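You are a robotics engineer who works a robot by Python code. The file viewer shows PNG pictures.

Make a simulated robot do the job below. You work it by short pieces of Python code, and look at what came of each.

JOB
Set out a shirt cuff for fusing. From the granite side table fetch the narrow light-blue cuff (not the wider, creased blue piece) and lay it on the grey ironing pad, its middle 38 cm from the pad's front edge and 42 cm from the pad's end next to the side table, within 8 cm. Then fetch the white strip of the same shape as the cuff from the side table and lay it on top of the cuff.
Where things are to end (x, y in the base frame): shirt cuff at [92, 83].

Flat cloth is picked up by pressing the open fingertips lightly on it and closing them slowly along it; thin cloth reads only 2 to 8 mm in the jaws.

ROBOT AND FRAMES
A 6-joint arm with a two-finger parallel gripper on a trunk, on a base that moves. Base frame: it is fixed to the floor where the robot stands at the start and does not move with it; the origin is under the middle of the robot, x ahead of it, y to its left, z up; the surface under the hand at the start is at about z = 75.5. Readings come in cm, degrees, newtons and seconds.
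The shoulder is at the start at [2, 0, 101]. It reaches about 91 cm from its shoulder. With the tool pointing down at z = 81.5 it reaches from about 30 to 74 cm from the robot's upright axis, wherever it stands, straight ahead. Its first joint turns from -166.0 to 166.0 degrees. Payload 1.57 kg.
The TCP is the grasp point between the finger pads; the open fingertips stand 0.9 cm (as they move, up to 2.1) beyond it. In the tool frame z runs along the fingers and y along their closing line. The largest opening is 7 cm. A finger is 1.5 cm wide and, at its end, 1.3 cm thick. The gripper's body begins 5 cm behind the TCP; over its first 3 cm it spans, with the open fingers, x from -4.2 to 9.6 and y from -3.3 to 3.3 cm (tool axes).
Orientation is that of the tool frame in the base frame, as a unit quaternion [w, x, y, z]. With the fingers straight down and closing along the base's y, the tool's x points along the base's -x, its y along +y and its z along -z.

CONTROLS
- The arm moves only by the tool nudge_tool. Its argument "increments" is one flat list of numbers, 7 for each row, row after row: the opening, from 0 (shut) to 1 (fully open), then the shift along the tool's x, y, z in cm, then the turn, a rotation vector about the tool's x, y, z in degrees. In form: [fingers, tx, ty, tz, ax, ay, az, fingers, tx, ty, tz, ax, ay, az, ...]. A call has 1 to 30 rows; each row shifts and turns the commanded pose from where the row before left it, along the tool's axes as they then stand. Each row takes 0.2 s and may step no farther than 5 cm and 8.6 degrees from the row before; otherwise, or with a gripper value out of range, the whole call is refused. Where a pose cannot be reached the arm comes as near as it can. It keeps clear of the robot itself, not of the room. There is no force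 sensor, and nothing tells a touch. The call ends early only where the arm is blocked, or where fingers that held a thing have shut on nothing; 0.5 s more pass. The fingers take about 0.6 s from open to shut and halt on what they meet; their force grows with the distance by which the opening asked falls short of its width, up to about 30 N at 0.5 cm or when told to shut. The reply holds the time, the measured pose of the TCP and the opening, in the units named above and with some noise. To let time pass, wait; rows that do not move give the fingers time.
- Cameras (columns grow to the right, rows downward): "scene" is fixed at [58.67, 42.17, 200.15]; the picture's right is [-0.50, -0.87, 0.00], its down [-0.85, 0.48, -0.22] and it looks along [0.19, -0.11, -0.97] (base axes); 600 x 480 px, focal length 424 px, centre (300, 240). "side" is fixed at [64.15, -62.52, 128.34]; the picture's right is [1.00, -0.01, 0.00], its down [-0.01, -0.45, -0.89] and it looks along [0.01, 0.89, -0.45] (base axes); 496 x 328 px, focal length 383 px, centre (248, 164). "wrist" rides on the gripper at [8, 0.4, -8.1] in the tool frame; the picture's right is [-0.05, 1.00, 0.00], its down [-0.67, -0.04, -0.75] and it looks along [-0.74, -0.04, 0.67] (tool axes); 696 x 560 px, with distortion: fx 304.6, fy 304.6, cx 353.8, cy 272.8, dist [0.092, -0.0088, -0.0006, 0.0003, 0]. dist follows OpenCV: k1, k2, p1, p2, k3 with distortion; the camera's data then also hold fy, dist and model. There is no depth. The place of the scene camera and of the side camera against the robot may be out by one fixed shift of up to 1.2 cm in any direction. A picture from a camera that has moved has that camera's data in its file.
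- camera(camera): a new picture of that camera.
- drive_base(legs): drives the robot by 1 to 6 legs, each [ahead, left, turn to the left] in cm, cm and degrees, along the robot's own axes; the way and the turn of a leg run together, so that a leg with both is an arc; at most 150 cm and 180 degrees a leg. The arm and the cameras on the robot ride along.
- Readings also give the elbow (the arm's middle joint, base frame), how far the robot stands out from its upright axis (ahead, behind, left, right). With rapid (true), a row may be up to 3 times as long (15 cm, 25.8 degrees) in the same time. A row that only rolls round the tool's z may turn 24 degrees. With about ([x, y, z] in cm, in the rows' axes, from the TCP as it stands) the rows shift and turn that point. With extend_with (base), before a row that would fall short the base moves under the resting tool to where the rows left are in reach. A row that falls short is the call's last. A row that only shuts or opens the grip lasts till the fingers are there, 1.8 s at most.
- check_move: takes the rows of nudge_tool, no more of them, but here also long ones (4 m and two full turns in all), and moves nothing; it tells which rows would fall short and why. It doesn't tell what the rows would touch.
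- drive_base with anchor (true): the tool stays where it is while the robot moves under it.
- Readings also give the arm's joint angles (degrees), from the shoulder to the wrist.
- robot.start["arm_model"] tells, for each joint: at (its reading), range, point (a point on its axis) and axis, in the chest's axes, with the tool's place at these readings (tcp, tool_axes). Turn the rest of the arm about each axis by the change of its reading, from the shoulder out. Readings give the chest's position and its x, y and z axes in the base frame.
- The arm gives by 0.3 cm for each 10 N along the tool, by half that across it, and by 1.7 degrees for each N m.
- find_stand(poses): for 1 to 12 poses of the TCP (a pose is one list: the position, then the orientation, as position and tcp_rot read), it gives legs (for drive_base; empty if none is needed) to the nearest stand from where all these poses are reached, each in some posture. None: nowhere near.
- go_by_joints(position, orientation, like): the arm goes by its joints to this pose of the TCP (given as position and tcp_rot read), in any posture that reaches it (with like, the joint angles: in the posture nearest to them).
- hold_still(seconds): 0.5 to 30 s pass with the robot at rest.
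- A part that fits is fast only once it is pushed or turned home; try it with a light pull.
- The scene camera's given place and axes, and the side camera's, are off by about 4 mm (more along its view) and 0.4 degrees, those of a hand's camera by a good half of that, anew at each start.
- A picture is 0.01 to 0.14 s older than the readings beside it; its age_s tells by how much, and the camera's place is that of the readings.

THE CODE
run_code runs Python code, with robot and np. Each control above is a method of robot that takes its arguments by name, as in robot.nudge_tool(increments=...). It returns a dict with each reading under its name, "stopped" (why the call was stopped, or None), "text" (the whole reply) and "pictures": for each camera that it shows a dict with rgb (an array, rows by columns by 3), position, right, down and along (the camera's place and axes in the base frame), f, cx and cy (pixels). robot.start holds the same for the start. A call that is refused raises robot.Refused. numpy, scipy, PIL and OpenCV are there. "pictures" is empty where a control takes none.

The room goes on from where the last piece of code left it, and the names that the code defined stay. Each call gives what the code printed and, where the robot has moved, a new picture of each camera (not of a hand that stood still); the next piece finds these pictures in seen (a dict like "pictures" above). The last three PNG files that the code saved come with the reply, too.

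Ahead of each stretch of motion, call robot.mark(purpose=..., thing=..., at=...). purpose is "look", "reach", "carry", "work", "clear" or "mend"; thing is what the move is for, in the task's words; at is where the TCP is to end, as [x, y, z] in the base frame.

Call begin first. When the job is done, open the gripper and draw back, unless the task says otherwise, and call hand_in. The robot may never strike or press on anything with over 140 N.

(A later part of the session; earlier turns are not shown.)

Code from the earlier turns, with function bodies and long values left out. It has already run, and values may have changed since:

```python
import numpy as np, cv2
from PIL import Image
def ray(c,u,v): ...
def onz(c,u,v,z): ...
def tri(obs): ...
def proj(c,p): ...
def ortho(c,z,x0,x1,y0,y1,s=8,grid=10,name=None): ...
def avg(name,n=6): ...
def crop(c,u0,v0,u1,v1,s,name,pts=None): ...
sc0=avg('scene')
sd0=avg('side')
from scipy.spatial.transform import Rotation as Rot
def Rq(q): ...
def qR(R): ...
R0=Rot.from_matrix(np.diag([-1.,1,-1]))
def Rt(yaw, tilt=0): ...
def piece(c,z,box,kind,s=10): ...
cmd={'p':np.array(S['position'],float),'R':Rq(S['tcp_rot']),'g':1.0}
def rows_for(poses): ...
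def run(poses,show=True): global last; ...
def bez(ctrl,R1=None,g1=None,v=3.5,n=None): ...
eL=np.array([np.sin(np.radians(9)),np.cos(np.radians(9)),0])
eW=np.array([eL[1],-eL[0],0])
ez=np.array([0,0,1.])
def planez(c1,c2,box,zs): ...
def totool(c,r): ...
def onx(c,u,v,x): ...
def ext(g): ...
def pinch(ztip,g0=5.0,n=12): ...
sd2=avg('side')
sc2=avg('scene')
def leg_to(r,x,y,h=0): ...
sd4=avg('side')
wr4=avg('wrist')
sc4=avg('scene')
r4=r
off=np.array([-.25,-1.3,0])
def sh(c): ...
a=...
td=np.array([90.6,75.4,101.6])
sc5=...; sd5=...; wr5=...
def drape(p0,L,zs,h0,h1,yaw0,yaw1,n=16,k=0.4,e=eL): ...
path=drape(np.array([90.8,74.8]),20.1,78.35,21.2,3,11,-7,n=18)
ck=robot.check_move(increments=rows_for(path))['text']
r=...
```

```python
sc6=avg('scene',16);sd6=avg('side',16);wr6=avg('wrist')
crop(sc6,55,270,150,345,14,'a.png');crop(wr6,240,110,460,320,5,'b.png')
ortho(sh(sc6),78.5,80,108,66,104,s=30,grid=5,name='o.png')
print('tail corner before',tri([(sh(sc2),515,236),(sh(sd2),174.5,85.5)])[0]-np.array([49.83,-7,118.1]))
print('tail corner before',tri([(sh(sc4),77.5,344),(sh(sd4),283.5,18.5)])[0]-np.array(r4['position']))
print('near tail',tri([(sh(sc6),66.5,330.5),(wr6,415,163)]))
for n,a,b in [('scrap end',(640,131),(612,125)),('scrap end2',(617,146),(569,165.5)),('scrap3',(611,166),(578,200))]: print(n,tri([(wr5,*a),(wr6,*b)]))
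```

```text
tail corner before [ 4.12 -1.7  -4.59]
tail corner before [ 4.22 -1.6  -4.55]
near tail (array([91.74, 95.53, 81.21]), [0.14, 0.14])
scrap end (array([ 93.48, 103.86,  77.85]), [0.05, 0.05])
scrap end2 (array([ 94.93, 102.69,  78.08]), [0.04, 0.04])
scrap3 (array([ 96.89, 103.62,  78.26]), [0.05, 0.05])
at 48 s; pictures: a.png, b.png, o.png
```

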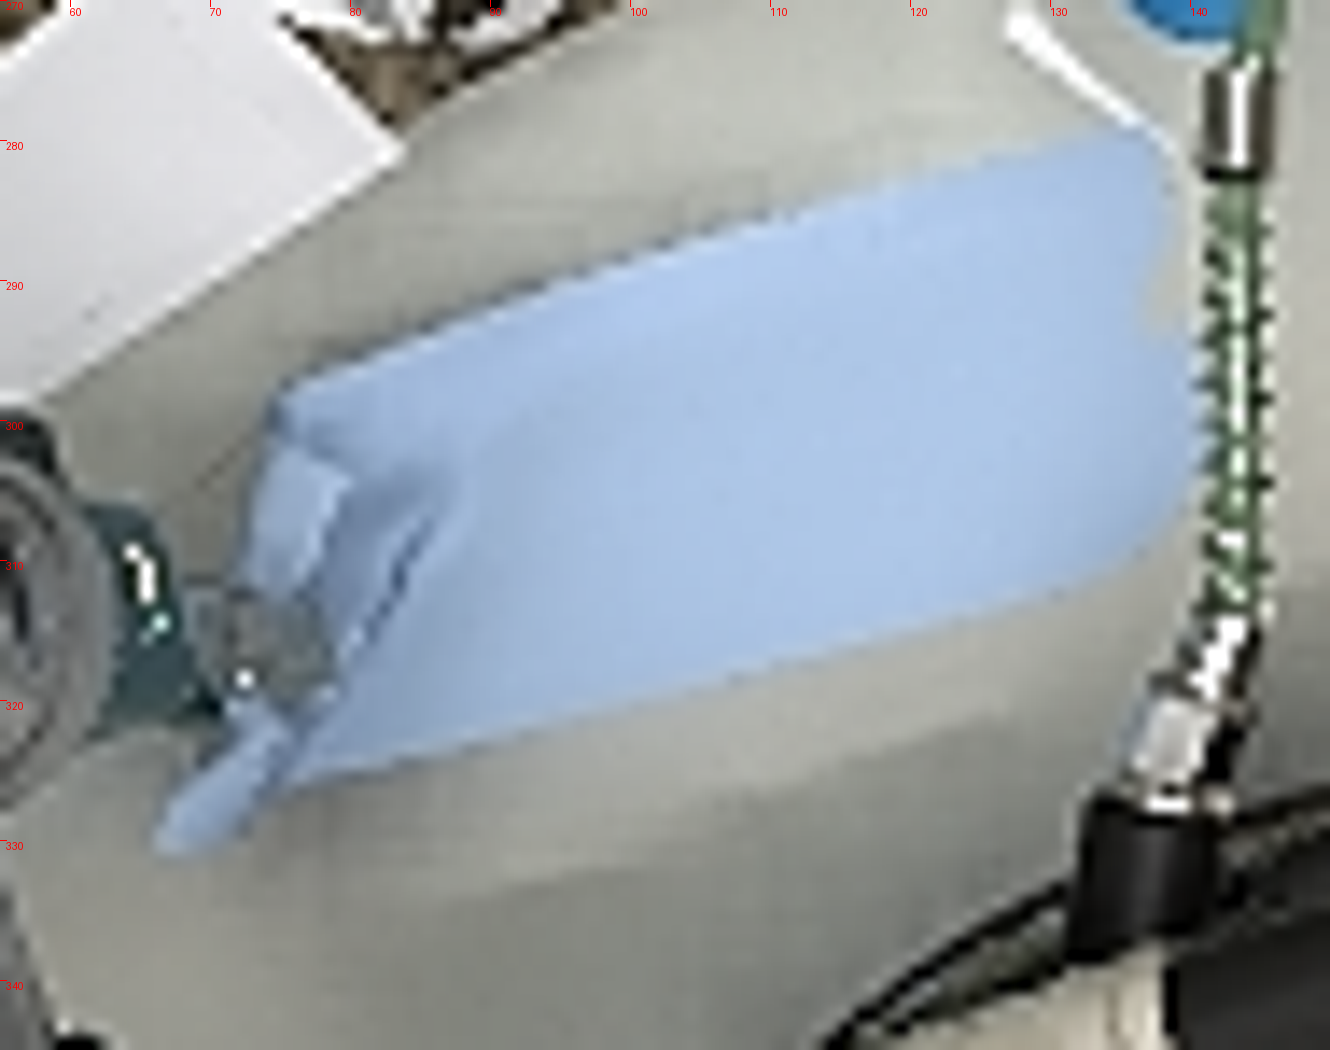

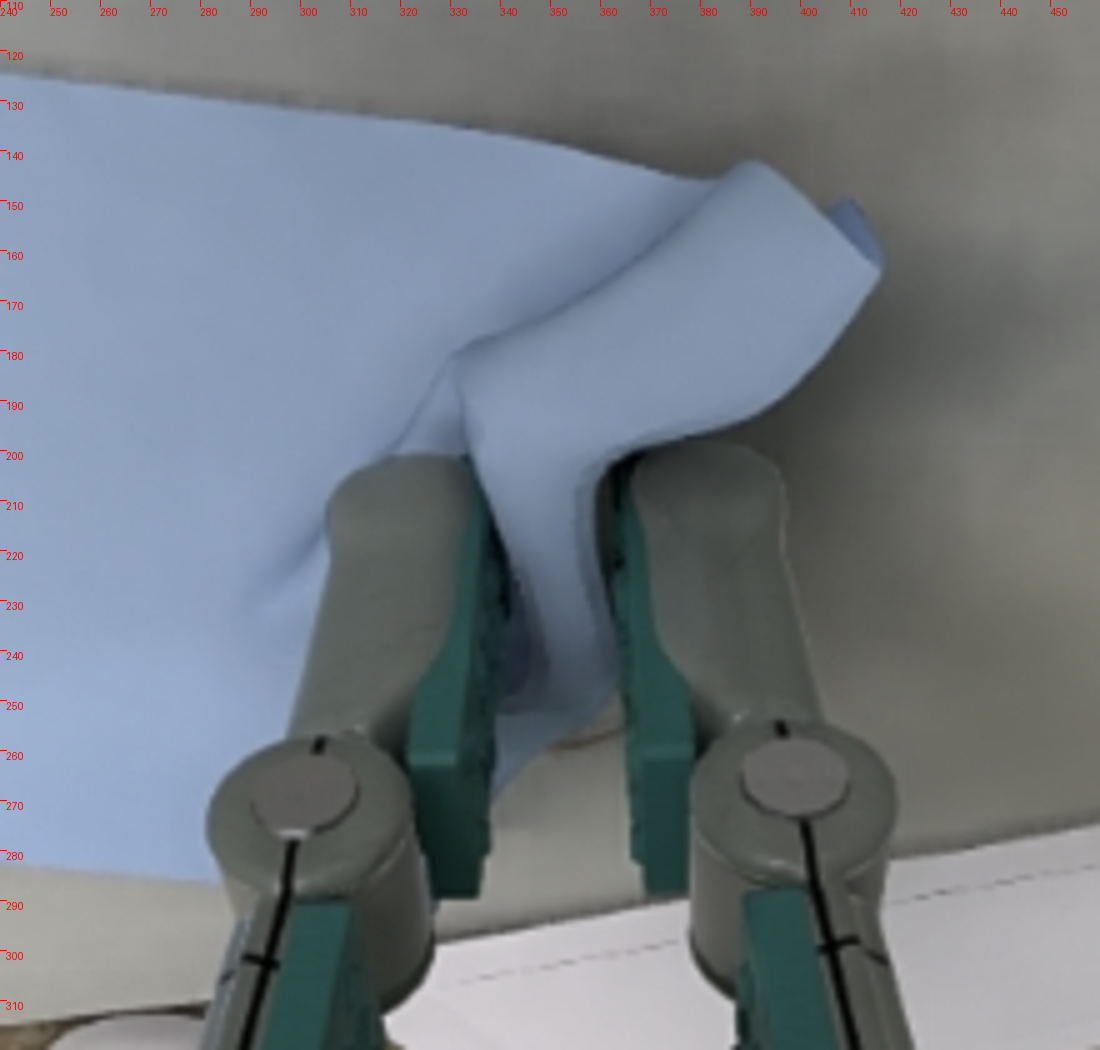

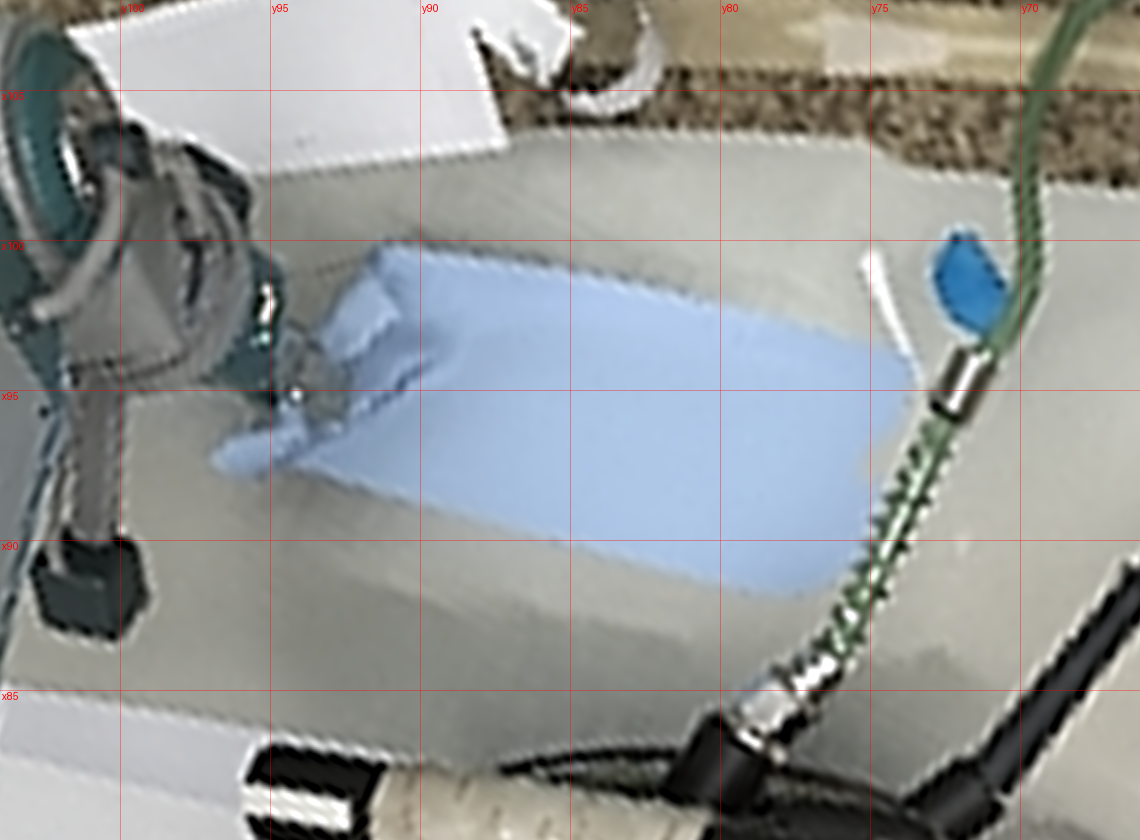

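```python
def pose_tip(tip,yaw,lean,g,e=2.05):
    R=Rot.from_euler('z',yaw,degrees=True)*Rot.from_euler('x',lean,degrees=True)*R0   # lean>0: fingers toward +y
    return (np.asarray(tip,float)-R.apply([0,0,e]),R,g)
tip=cmd['p']-2.05*ez
keys=[((0.15,0.4,0.05),-4,4),((0.35,0.9,0.1),0,10),((0.55,1.3,0.05),4,16),((0.7,1.45,-0.3),6,19),((0.75,1.35,-0.9),6,18),((0.75,1.0,-1.5),4,14),((0.75,0.65,-2.1),1,9),((0.75,0.4,-2.6),-3,4),((0.75,0.3,-2.9),-6,0)]
path=[pose_tip(tip+np.array(d),y,l,0) for d,y,l in keys]
print(path[3][1].apply([0,0,1]))
ck=robot.check_move(increments=rows_for(path))['text'];print(ck)
if ck.startswith('every'):
    robot.mark(purpose='carry',thing='light-blue shirt cuff',at=path[-1][0].tolist())
    r=run(path);print(r['text'])
    sd7=avg('side');wr7=avg('wrist');sc7=avg('scene',12)
    crop(sc7,55,270,150,345,14,'a.png');crop(wr7,220,90,480,330,5,'b.png');crop(sd7,270,60,350,130,12,'c.png')
```

```text
[-0.03  0.32 -0.95]
every row is in reach
cmd [94.4  93.09 80.5 ] meas [94.56, 93.13, 80.65] [0.003, 0.051, 0.999, -0.002] gap 0.84 stopped None t 49.8
time_s: 49.8
position: [94.56, 93.13, 80.65]
tcp_rot: [0.003, 0.051, 0.999, -0.002]
finger_gap: 0.84
joint angles: [-4.0, 64.2, 0.0, 53.5, -0.3, 61.9, 10.3]
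elbow: [61.12, 90.88, 113.22]
joints allow a turn about the tool's z of: [160.0, -180.0]
robot x, y, heading: [24.77, 87.74, 0.5]
stands out: [74.2, 35.4, 33.2, 33.0]
chest position: [25.02, 87.99, 100.93]
chest axes: [[1.0, 0.0061, -0.0017], [-0.0061, 1.0, -0.0009], [0.0017, 0.0009, 1.0]]
at 50 s; pictures: scene, wrist, side, a.png, b.png, c.png
```

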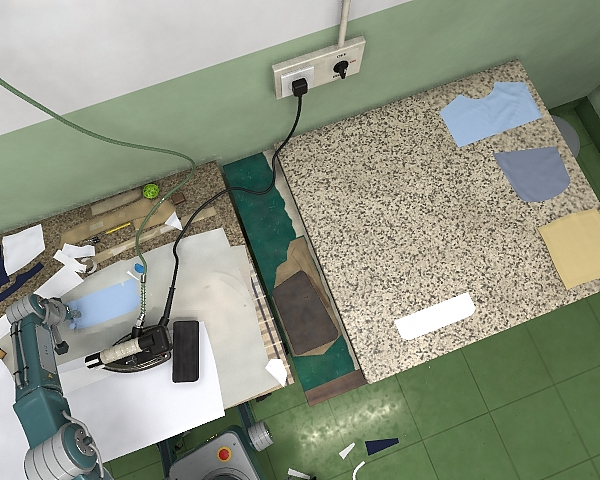

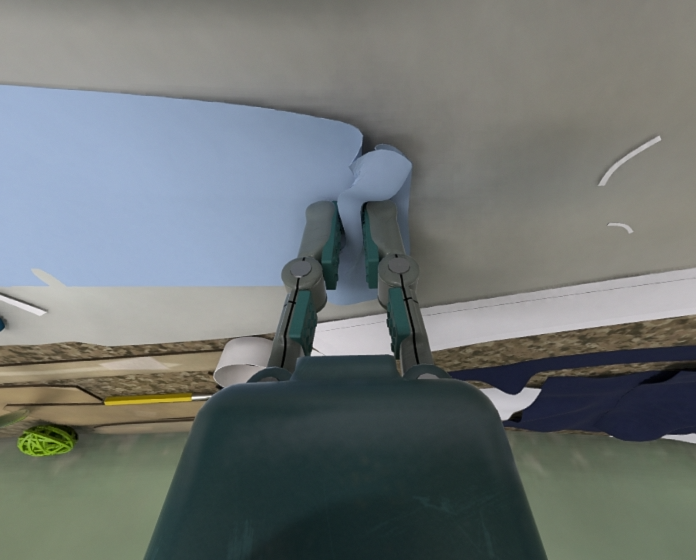

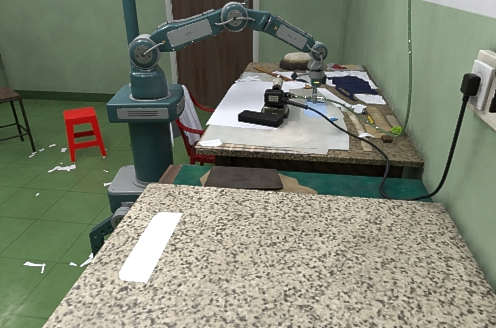

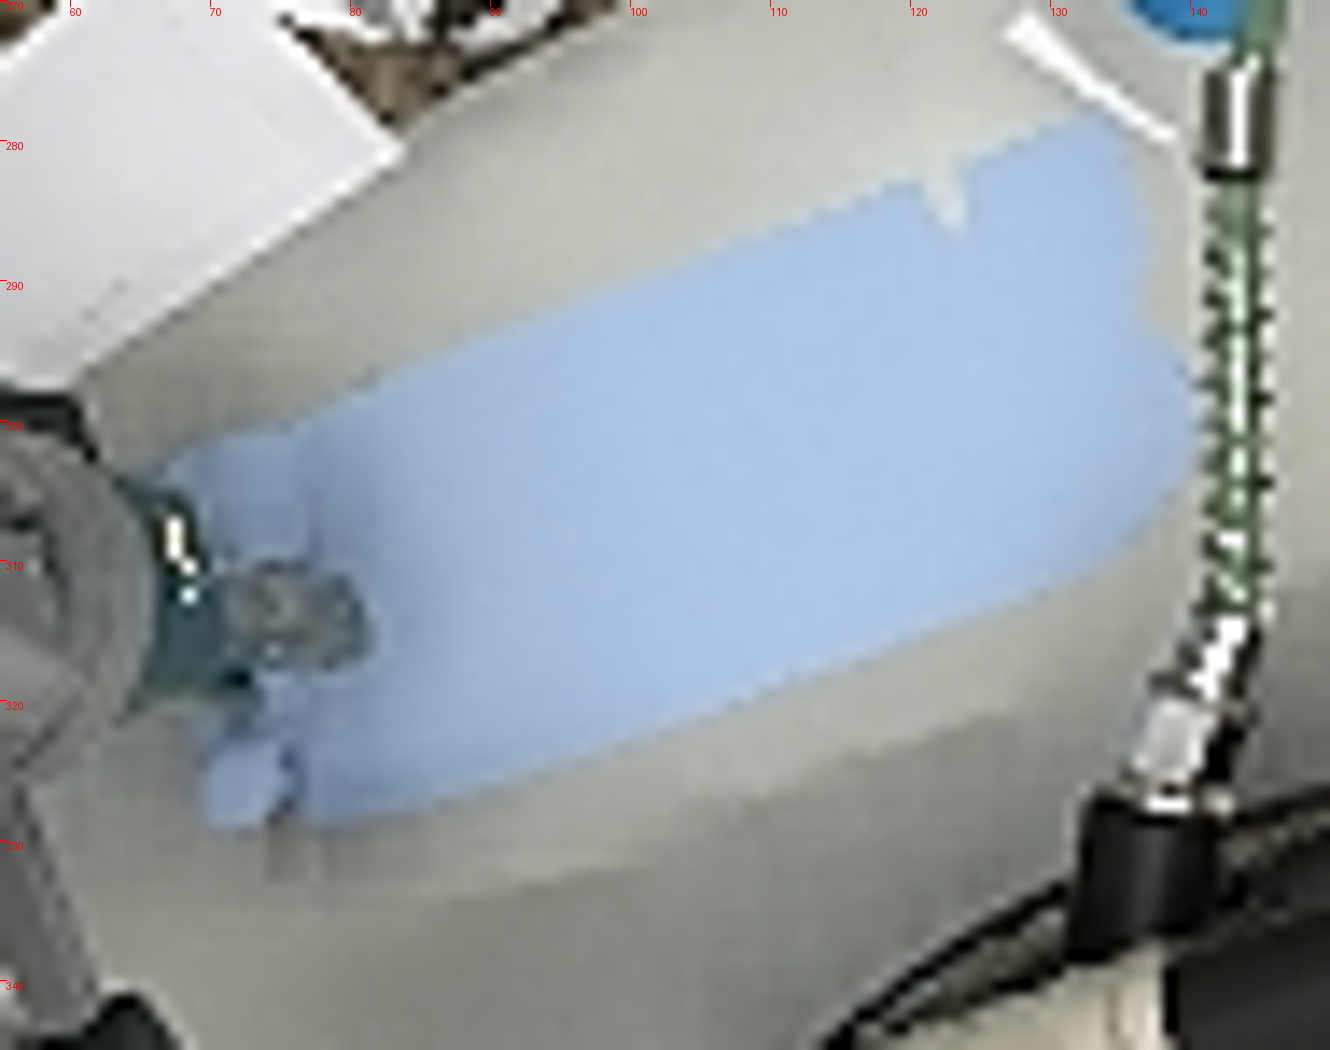

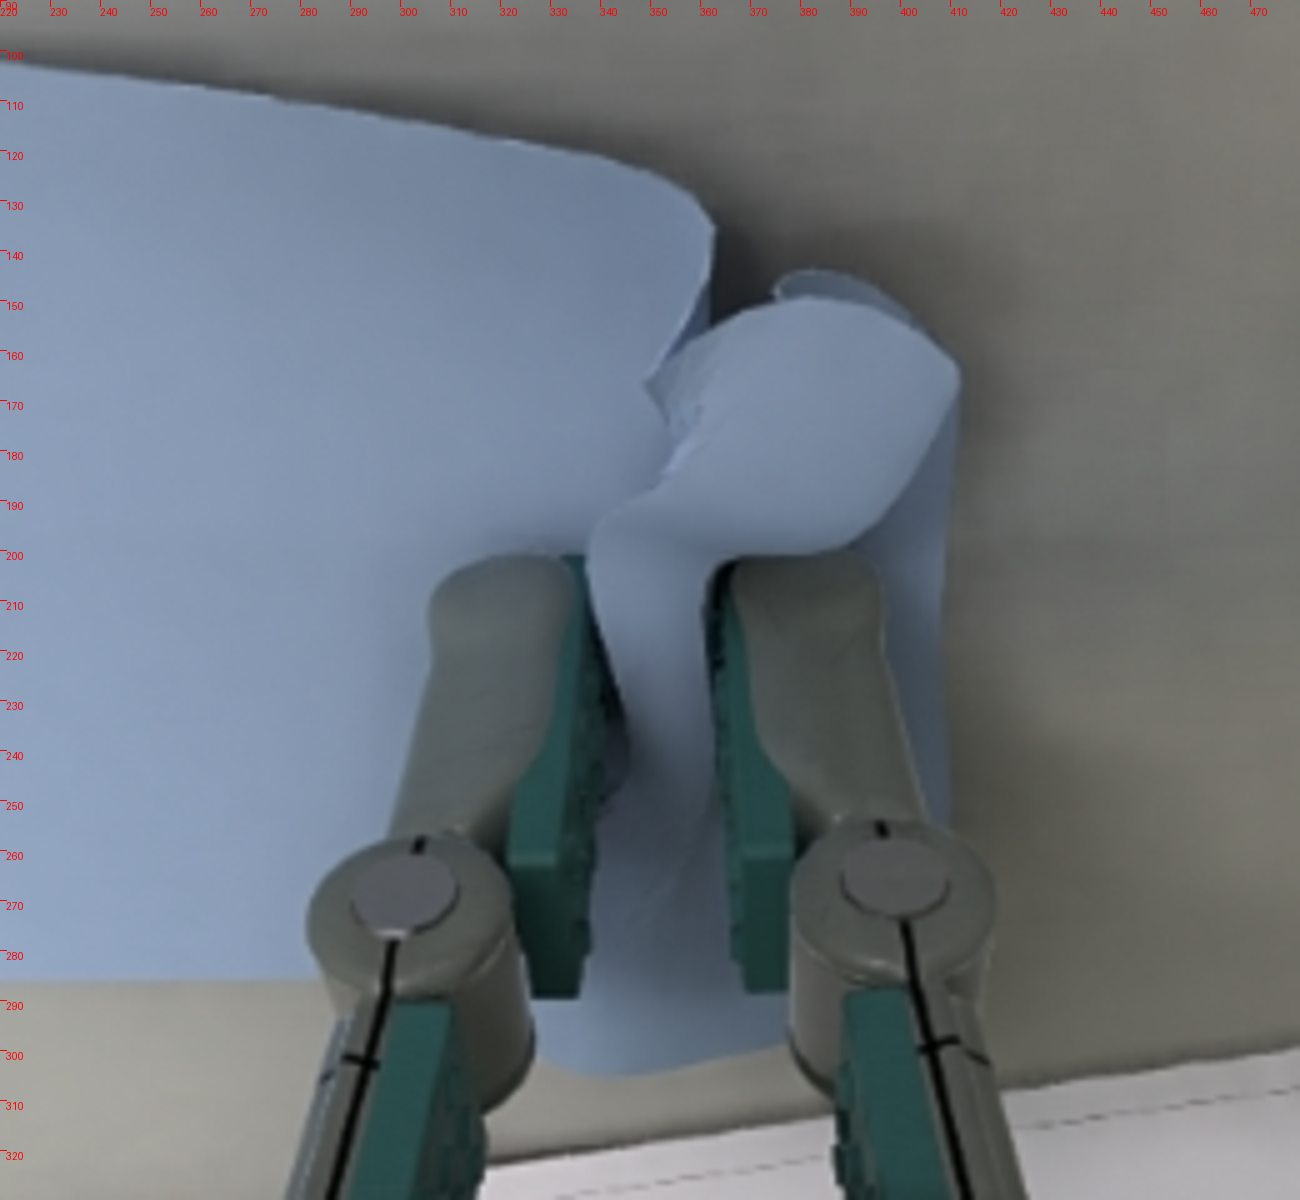

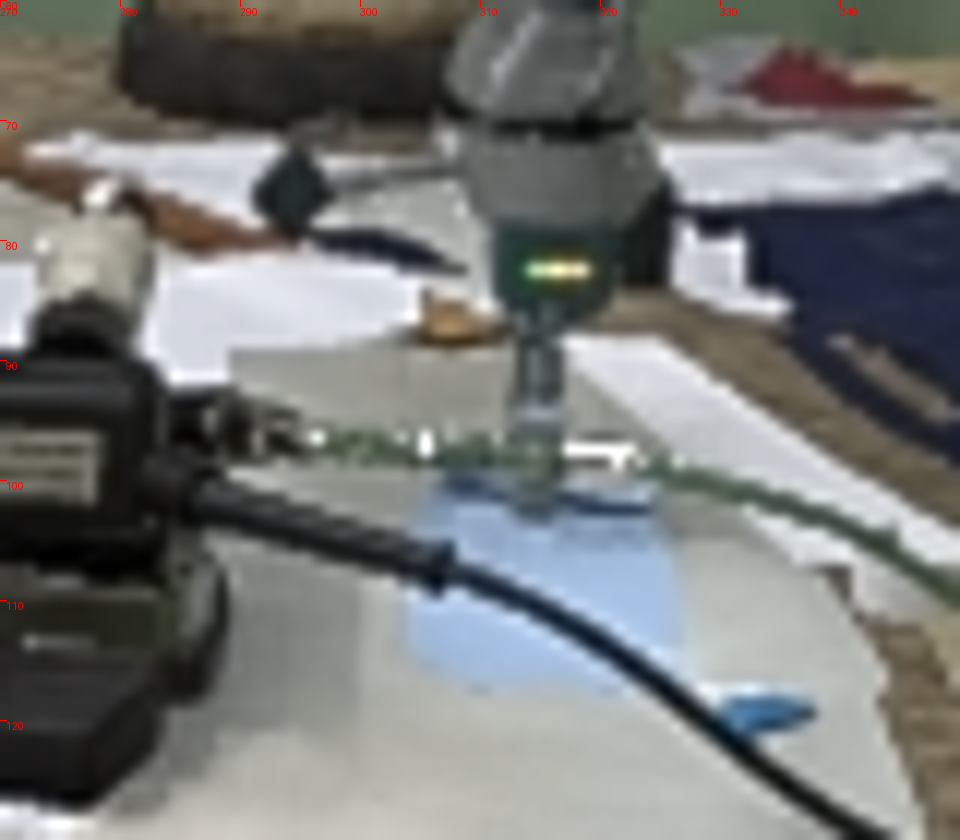

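```python
def spread(g0,g1,ztip,extra,e,n=7):
    p=cmd['p'].copy();out=[]
    for i,g in enumerate(np.linspace(g0,g1,n+1)[1:]):
        q=p+e*((g-g0)/2+extra*(i+1)/n);q[2]=ztip+ext(g);out.append((q,cmd['R'],g/7))
    return out
path=spread(0.9,5.2,78.42,0.2,eL)
p1=path[-1][0];g=5.2/7
path+=[(p1+np.array(d),cmd['R'],g) for d in [(0,0.05,0.5),(0,0,2),(0,-0.2,4.5),(-0.1,-0.6,7.5),(-0.3,-1.2,10.5),(-0.5,-1.7,12.8),(-0.7,-2,14)]]
ck=robot.check_move(increments=rows_for(path))['text'];print(ck)
if ck.startswith('every'):
    robot.mark(purpose='clear',thing='light-blue shirt cuff',at=path[-1][0].tolist())
    r=run(path);print(r['text'])
    sd8=avg('side');wr8=avg('wrist');sc8=avg('scene',12)
    crop(sc8,45,270,150,345,12,'a.png');ortho(wr8,78.5,80,108,66,104,s=30,grid=5,name='o.png');crop(sd8,270,60,350,130,12,'c.png')
    print(piece(sh(sc8),78.5,(84,103,73,103),'b'),piece(wr8,78.5,(84,103,73,103),'b'))
```

```text
every row is in reach
cmd [94.07 93.41 94.01] meas [94.2, 93.44, 94.03] [0.001, 0.049, 0.999, -0.001] gap 5.19 stopped None t 53.3
time_s: 53.3
position: [94.2, 93.44, 94.03]
tcp_rot: [0.001, 0.049, 0.999, -0.001]
finger_gap: 5.19
joint angles: [-4.2, 55.0, 0.0, 49.5, -0.1, 75.3, 10.3]
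elbow: [58.64, 90.55, 118.51]
joints allow a turn about the tool's z of: [160.0, -180.0]
robot x, y, heading: [24.76, 87.73, 0.6]
stands out: [73.8, 35.4, 33.2, 33.0]
chest position: [25.03, 87.99, 100.93]
chest axes: [[1.0, 0.0062, -0.0019], [-0.0062, 1.0, -0.0009], [0.0019, 0.0009, 1.0]]
[ 94.32  87.11   9.13  25.36  -9.25 210.1 ] [ 93.95  87.28   9.19  25.34 -10.07 215.07]
at 53 s; pictures: scene, wrist, side, a.png, o.png, c.png
```

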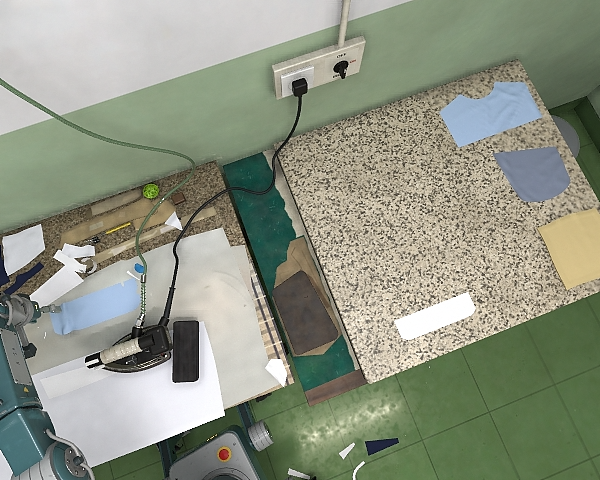

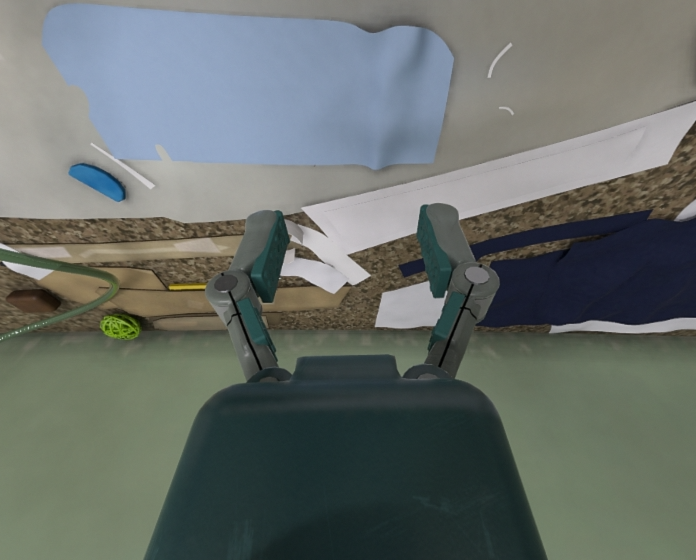

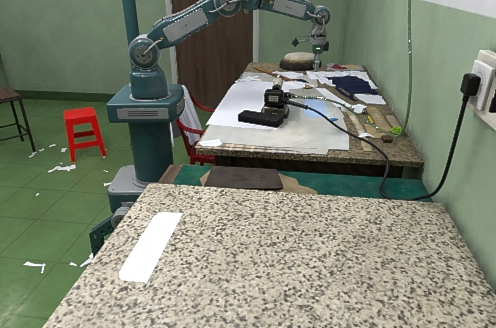

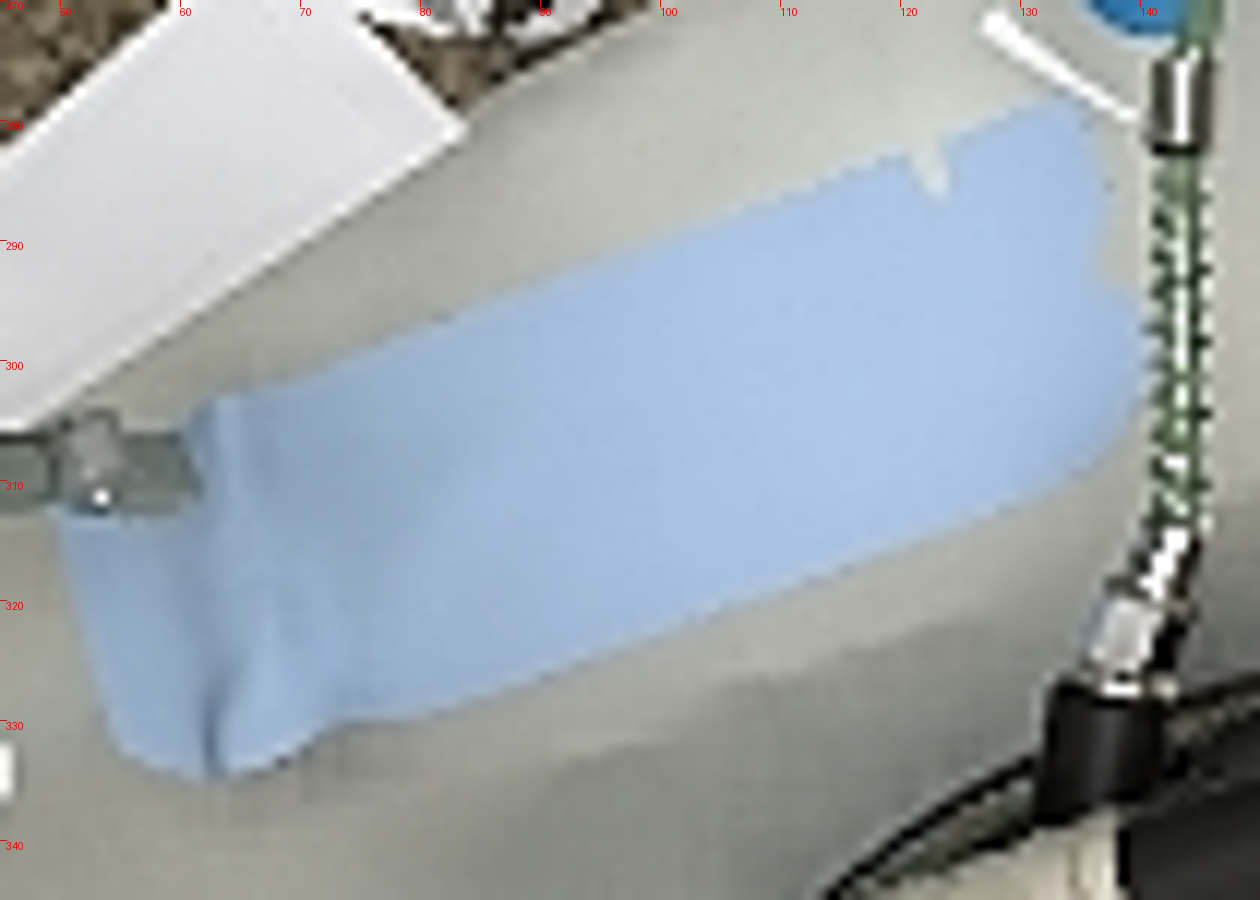

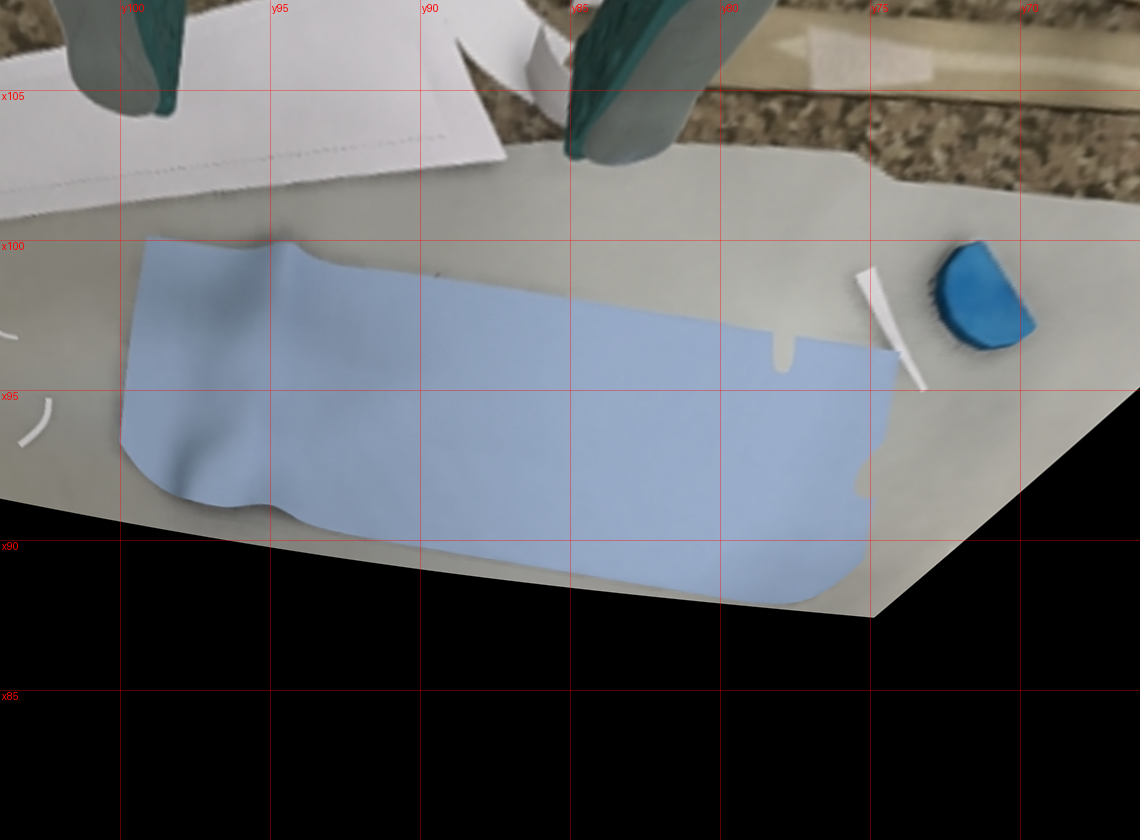

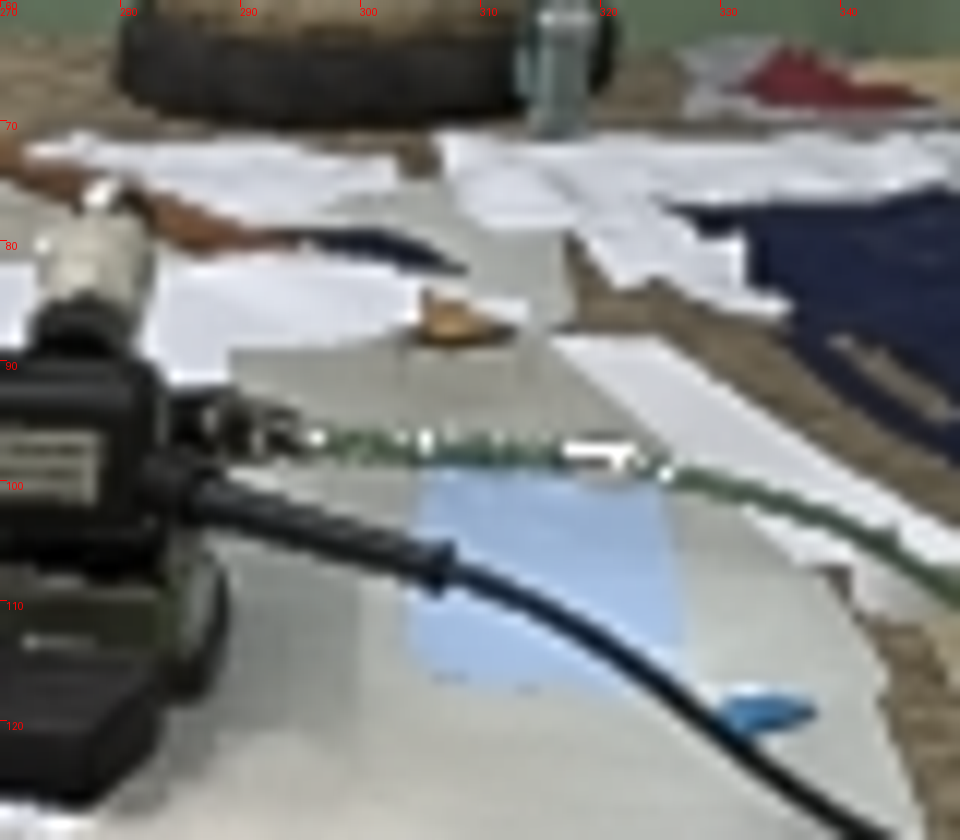

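```python
path=bez([[92,91,106],[82,70,106],[69,41,100]],Rt(-9),5/7,v=4.6)
ck=robot.check_move(increments=rows_for(path))['text'];print(len(path),ck)
for p,_,_ in path[:10]: print(p,end=' ')
if ck.startswith('every'):
    robot.mark(purpose='reach',thing='white strip',at=[45,14,100])
    r=run(path)
    if r['stopped'] is None:
        r=robot.drive_base(legs=[[-22,-4,0],[-2.5,-23.5,0]]);print(r['text'])
        cmd.update(p=np.array(r['position'],float),R=Rq(r['tcp_rot']))
        wr9=avg('wrist');print(piece(wr9,75.55,(36,54,-12,22),'w'))
```

```text
19 every row is in reach
[93.84 93.11 95.14] [93.37 92.39 96.82] [92.56 91.   98.72] [ 91.4   88.85 100.5 ] [ 89.96  86.03 101.92] [ 88.31  82.7  102.93] [ 86.52  79.03 103.56] [ 84.66  75.13 103.88] [ 82.76  71.1  103.93] [ 80.86  67.02 103.78] cmd [ 69.  41. 100.] meas [69.39, 41.14, 100.0] [-0.001, 0.08, 0.997, 0.0] gap 4.93 stopped None t 58.0
time_s: 61.6
position: [44.75, 12.93, 99.99]
tcp_rot: [0.0, 0.083, 0.997, 0.001]
finger_gap: 4.93
joint angles: [48.1, 43.3, 0.0, 61.5, 0.1, 75.2, -38.7]
elbow: [21.25, 39.31, 124.52]
robot x, y, heading: [0.42, 59.93, -0.2]
stands out: [49.8, 34.5, 32.8, 52.7]
chest position: [0.55, 59.86, 100.93]
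chest axes: [[1.0, -0.0001, -0.0012], [0.0001, 1.0, 0.0013], [0.0012, -0.0013, 1.0]]
[ 43.86   3.72   6.51  23.56  -8.75 145.68]
at 62 s; pictures: scene, wrist, side
```

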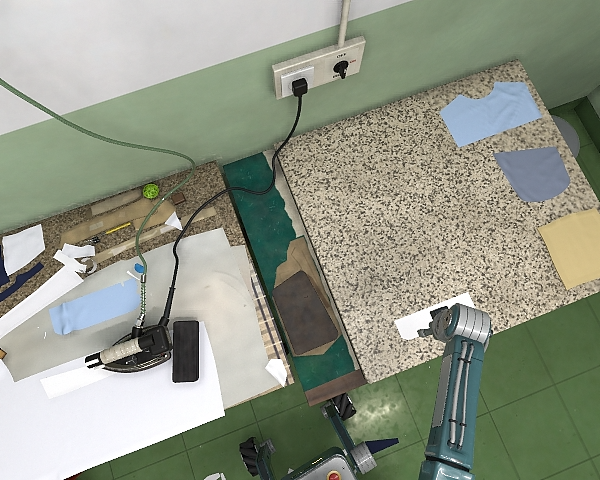

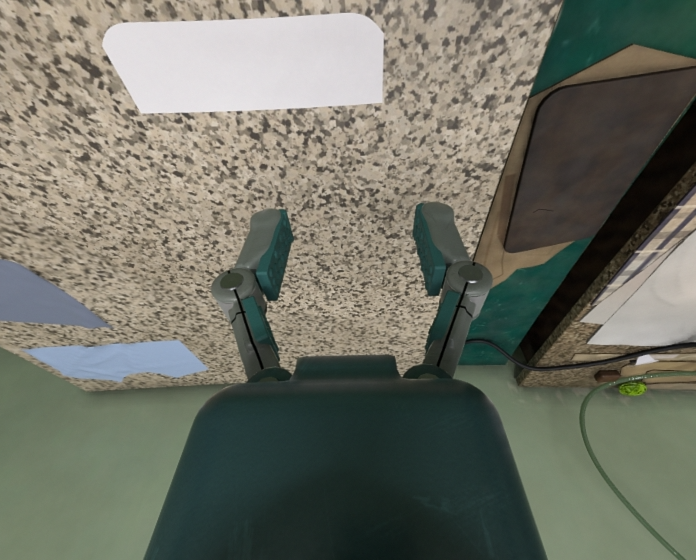

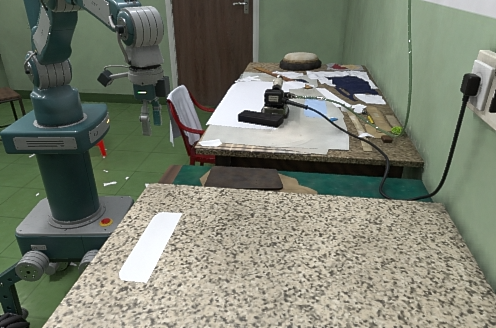

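```python
gp=np.array([43.6,3.75,0])+7.55*eL;gp[2]=77.1
path=bez([gp+ez*12,gp+ez*6,gp],Rt(-9),5/7,n=12)
path=path[:-1]+[(gp+0.3*ez,Rt(-9),5/7),path[-1]]
ck=robot.check_move(increments=rows_for(path))['text'];print(len(path),ck)
if ck.startswith('every'):
    robot.mark(purpose='reach',thing='white strip',at=gp.tolist())
    r=run(path);print(r['text'])
```

```text
13 every row is in reach
cmd [44.78 11.21 77.1 ] meas [44.8, 11.35, 77.2] [0.0, 0.077, 0.997, -0.001] gap 4.95 stopped None t 64.7
time_s: 64.7
position: [44.8, 11.35, 77.2]
tcp_rot: [0.0, 0.077, 0.997, -0.001]
finger_gap: 4.95
joint angles: [49.0, 61.4, 0.0, 65.5, 0.0, 53.0, -40.1]
elbow: [24.37, 34.57, 114.89]
joints allow a turn about the tool's z of: [210.0, -130.0]
robot x, y, heading: [0.43, 59.98, -0.2]
stands out: [50.3, 34.5, 32.8, 54.7]
chest position: [0.51, 60.04, 101.0]
chest axes: [[1.0, 0.0, -0.001], [0.0, 1.0, 0.001], [0.001, -0.001, 1.0]]
at 65 s; pictures: scene, wrist, side
```

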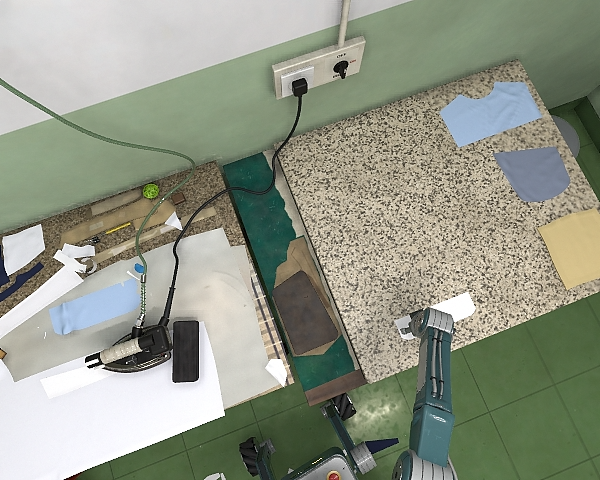

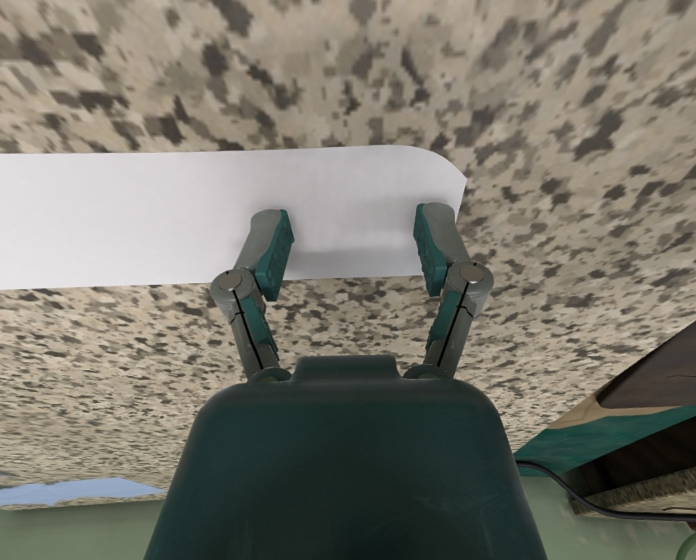

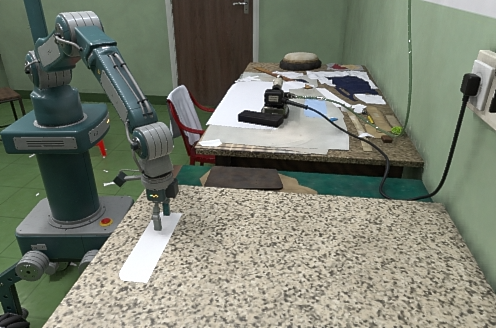

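```python
pp=pinch(75.36,n=10);pp=pp[:8]+pp[-1:]
robot.mark(purpose='reach',thing='white strip',at=pp[-1][0].tolist())
r=run(pp)
crop(avg('side'),100,180,210,300,8,'b.png');crop(avg('wrist'),220,90,480,330,4,'a.png')
```

```text
cmd [44.78 11.21 77.41] meas [44.83, 11.19, 77.69] [0.0, 0.078, 0.997, -0.003] gap 0.8 stopped None t 67.0
at 67 s; pictures: scene, wrist, side, b.png, a.png
```

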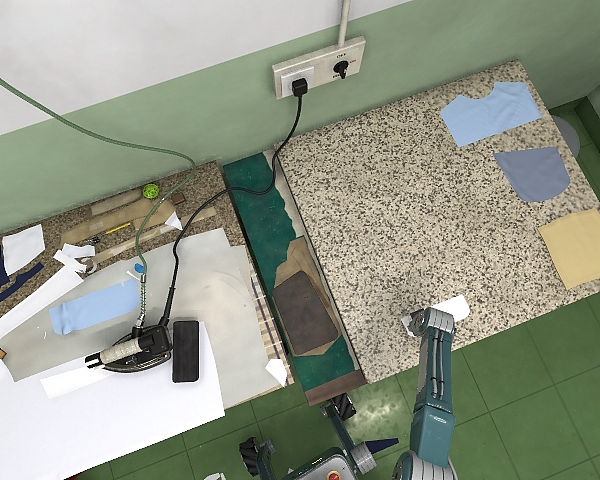

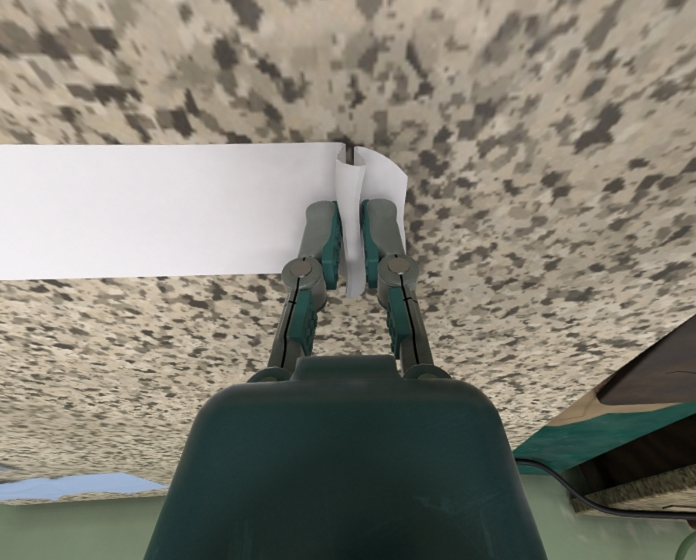

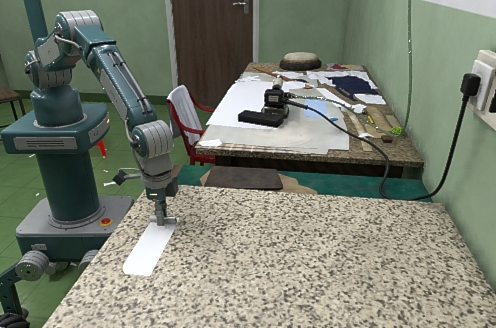

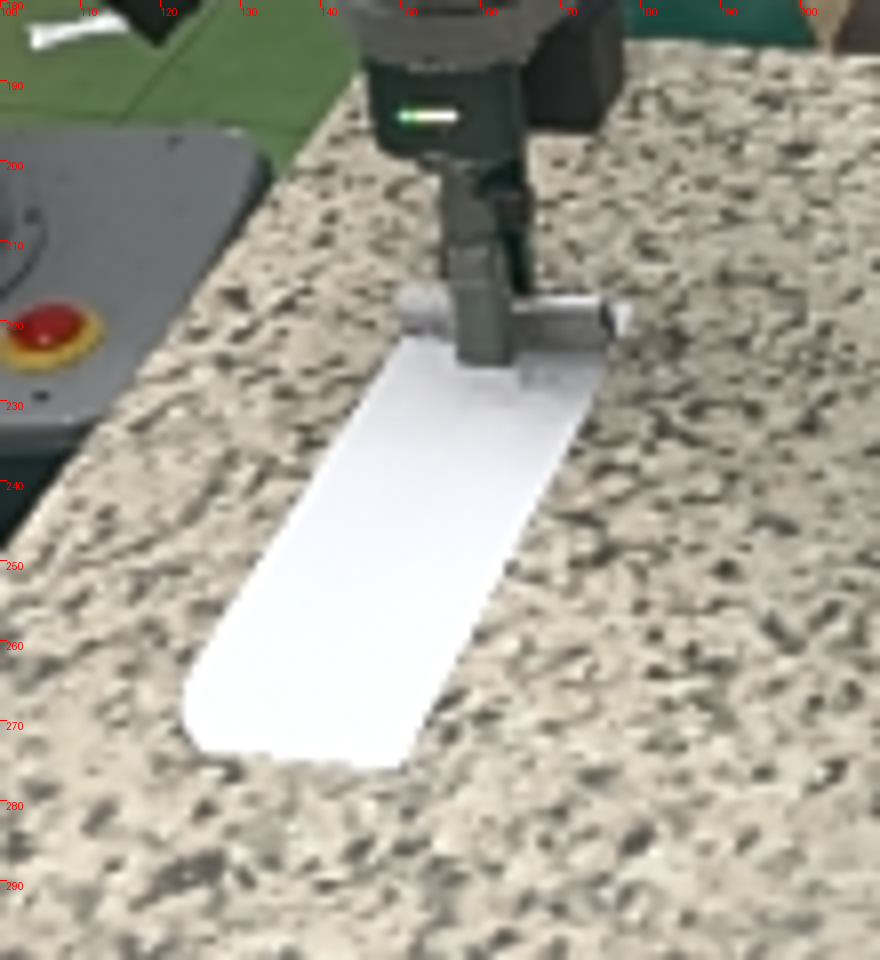

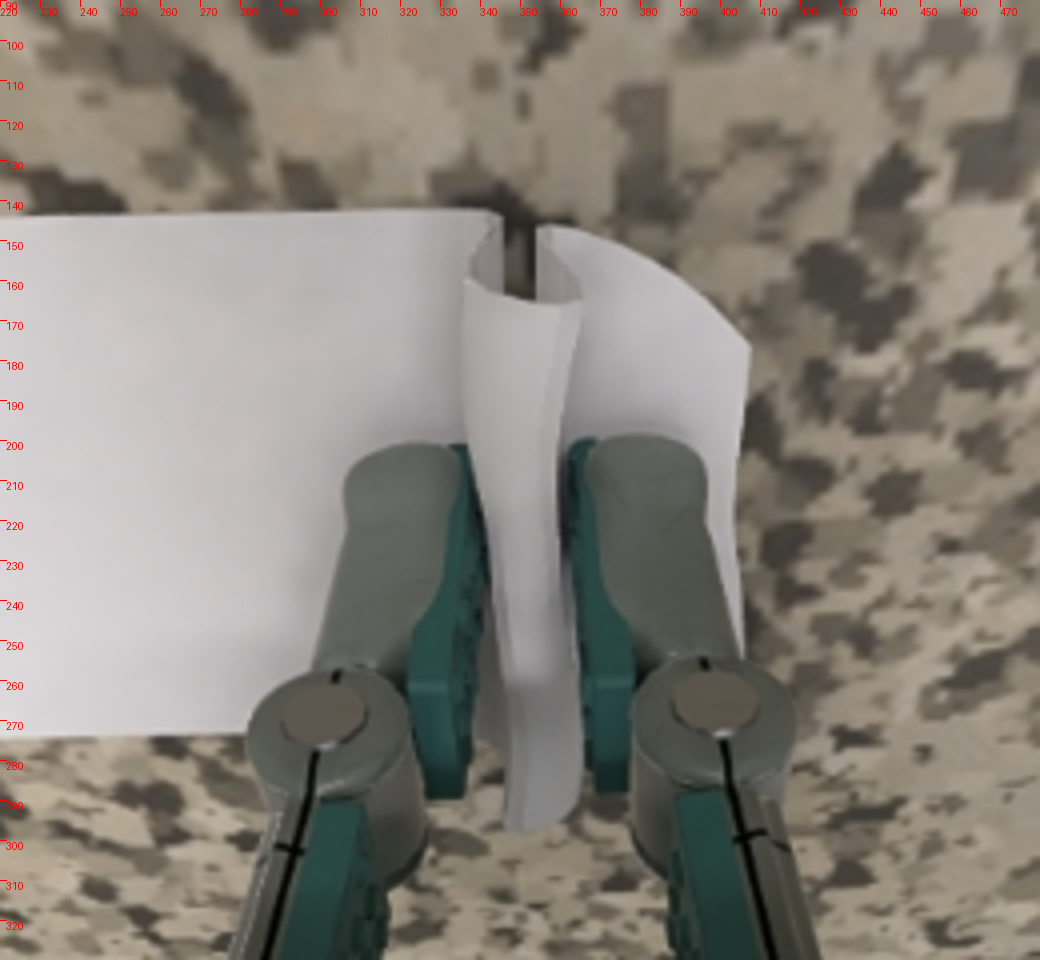

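```python
c=sh(seen['side'])
for uv in [(150,276),(126,274),(123,266)]:
    p=onz(c,*uv,75.6)-np.array(r['position']);print(round(p@eW,2),round(p@eL,2))
path=bez([[44.6,10,95],[44.5,9,112],[47,28,116],[50.4,53,116]],v=4.2)
ck=robot.check_move(increments=rows_for(path))['text'];print(len(path),ck)
if ck.startswith('every'):
    robot.mark(purpose='carry',thing='white strip',at=[74,81.3,116])
    r=run(path)
    if r['stopped'] is None and r['finger_gap']>0.15:
        r=robot.drive_base(legs=[leg_to(r,4,86)]);print(r['text'])
        if r['stopped'] is None:
            r=robot.drive_base(legs=[leg_to(r,23.8,88.2)]);print(r['text'])
        cmd.update(p=np.array(r['position'],float),R=Rq(r['tcp_rot']))
        sd10=avg('side');wr10=avg('wrist');sc10=avg('scene')
        crop(sd10,230,0,330,100,9,'b.png',[r['position']]);crop(sc10,30,320,150,410,9,'a.png');crop(wr10,260,0,460,300,3,'c.png')
```

```text
3.66 -17.86
-1.18 -18.0
-2.74 -15.93
24 every row is in reach
cmd [ 50.4  53.  116. ] meas [50.23, 52.77, 115.85] [-0.001, 0.077, 0.997, 0.001] gap 0.8 stopped None t 72.9
time_s: 75.6
position: [53.42, 80.27, 115.9]
tcp_rot: [0.0, 0.075, 0.997, -0.001]
finger_gap: 0.8
joint angles: [8.6, 13.5, 0.0, 82.7, 0.0, 83.7, 0.2]
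elbow: [17.98, 85.4, 135.01]
robot x, y, heading: [4.15, 87.45, 0.2]
stands out: [54.2, 33.6, 29.7, 29.5]
chest position: [3.91, 87.23, 100.94]
chest axes: [[1.0, 0.0025, -0.0012], [-0.0025, 1.0, -0.0006], [0.0012, 0.0006, 1.0]]
time_s: 77.6
position: [73.4, 80.9, 115.89]
tcp_rot: [0.0, 0.075, 0.997, -0.001]
finger_gap: 0.8
joint angles: [8.7, 13.4, 0.0, 82.7, 0.1, 83.7, 0.2]
elbow: [37.71, 85.91, 135.43]
robot x, y, heading: [23.46, 88.0, 0.1]
stands out: [54.1, 34.8, 30.2, 30.0]
chest position: [23.78, 87.98, 100.85]
chest axes: [[1.0, 0.0039, -0.0011], [-0.0039, 1.0, -0.0005], [0.0011, 0.0005, 1.0]]
at 78 s; pictures: scene, wrist, side, b.png, a.png, c.png
```

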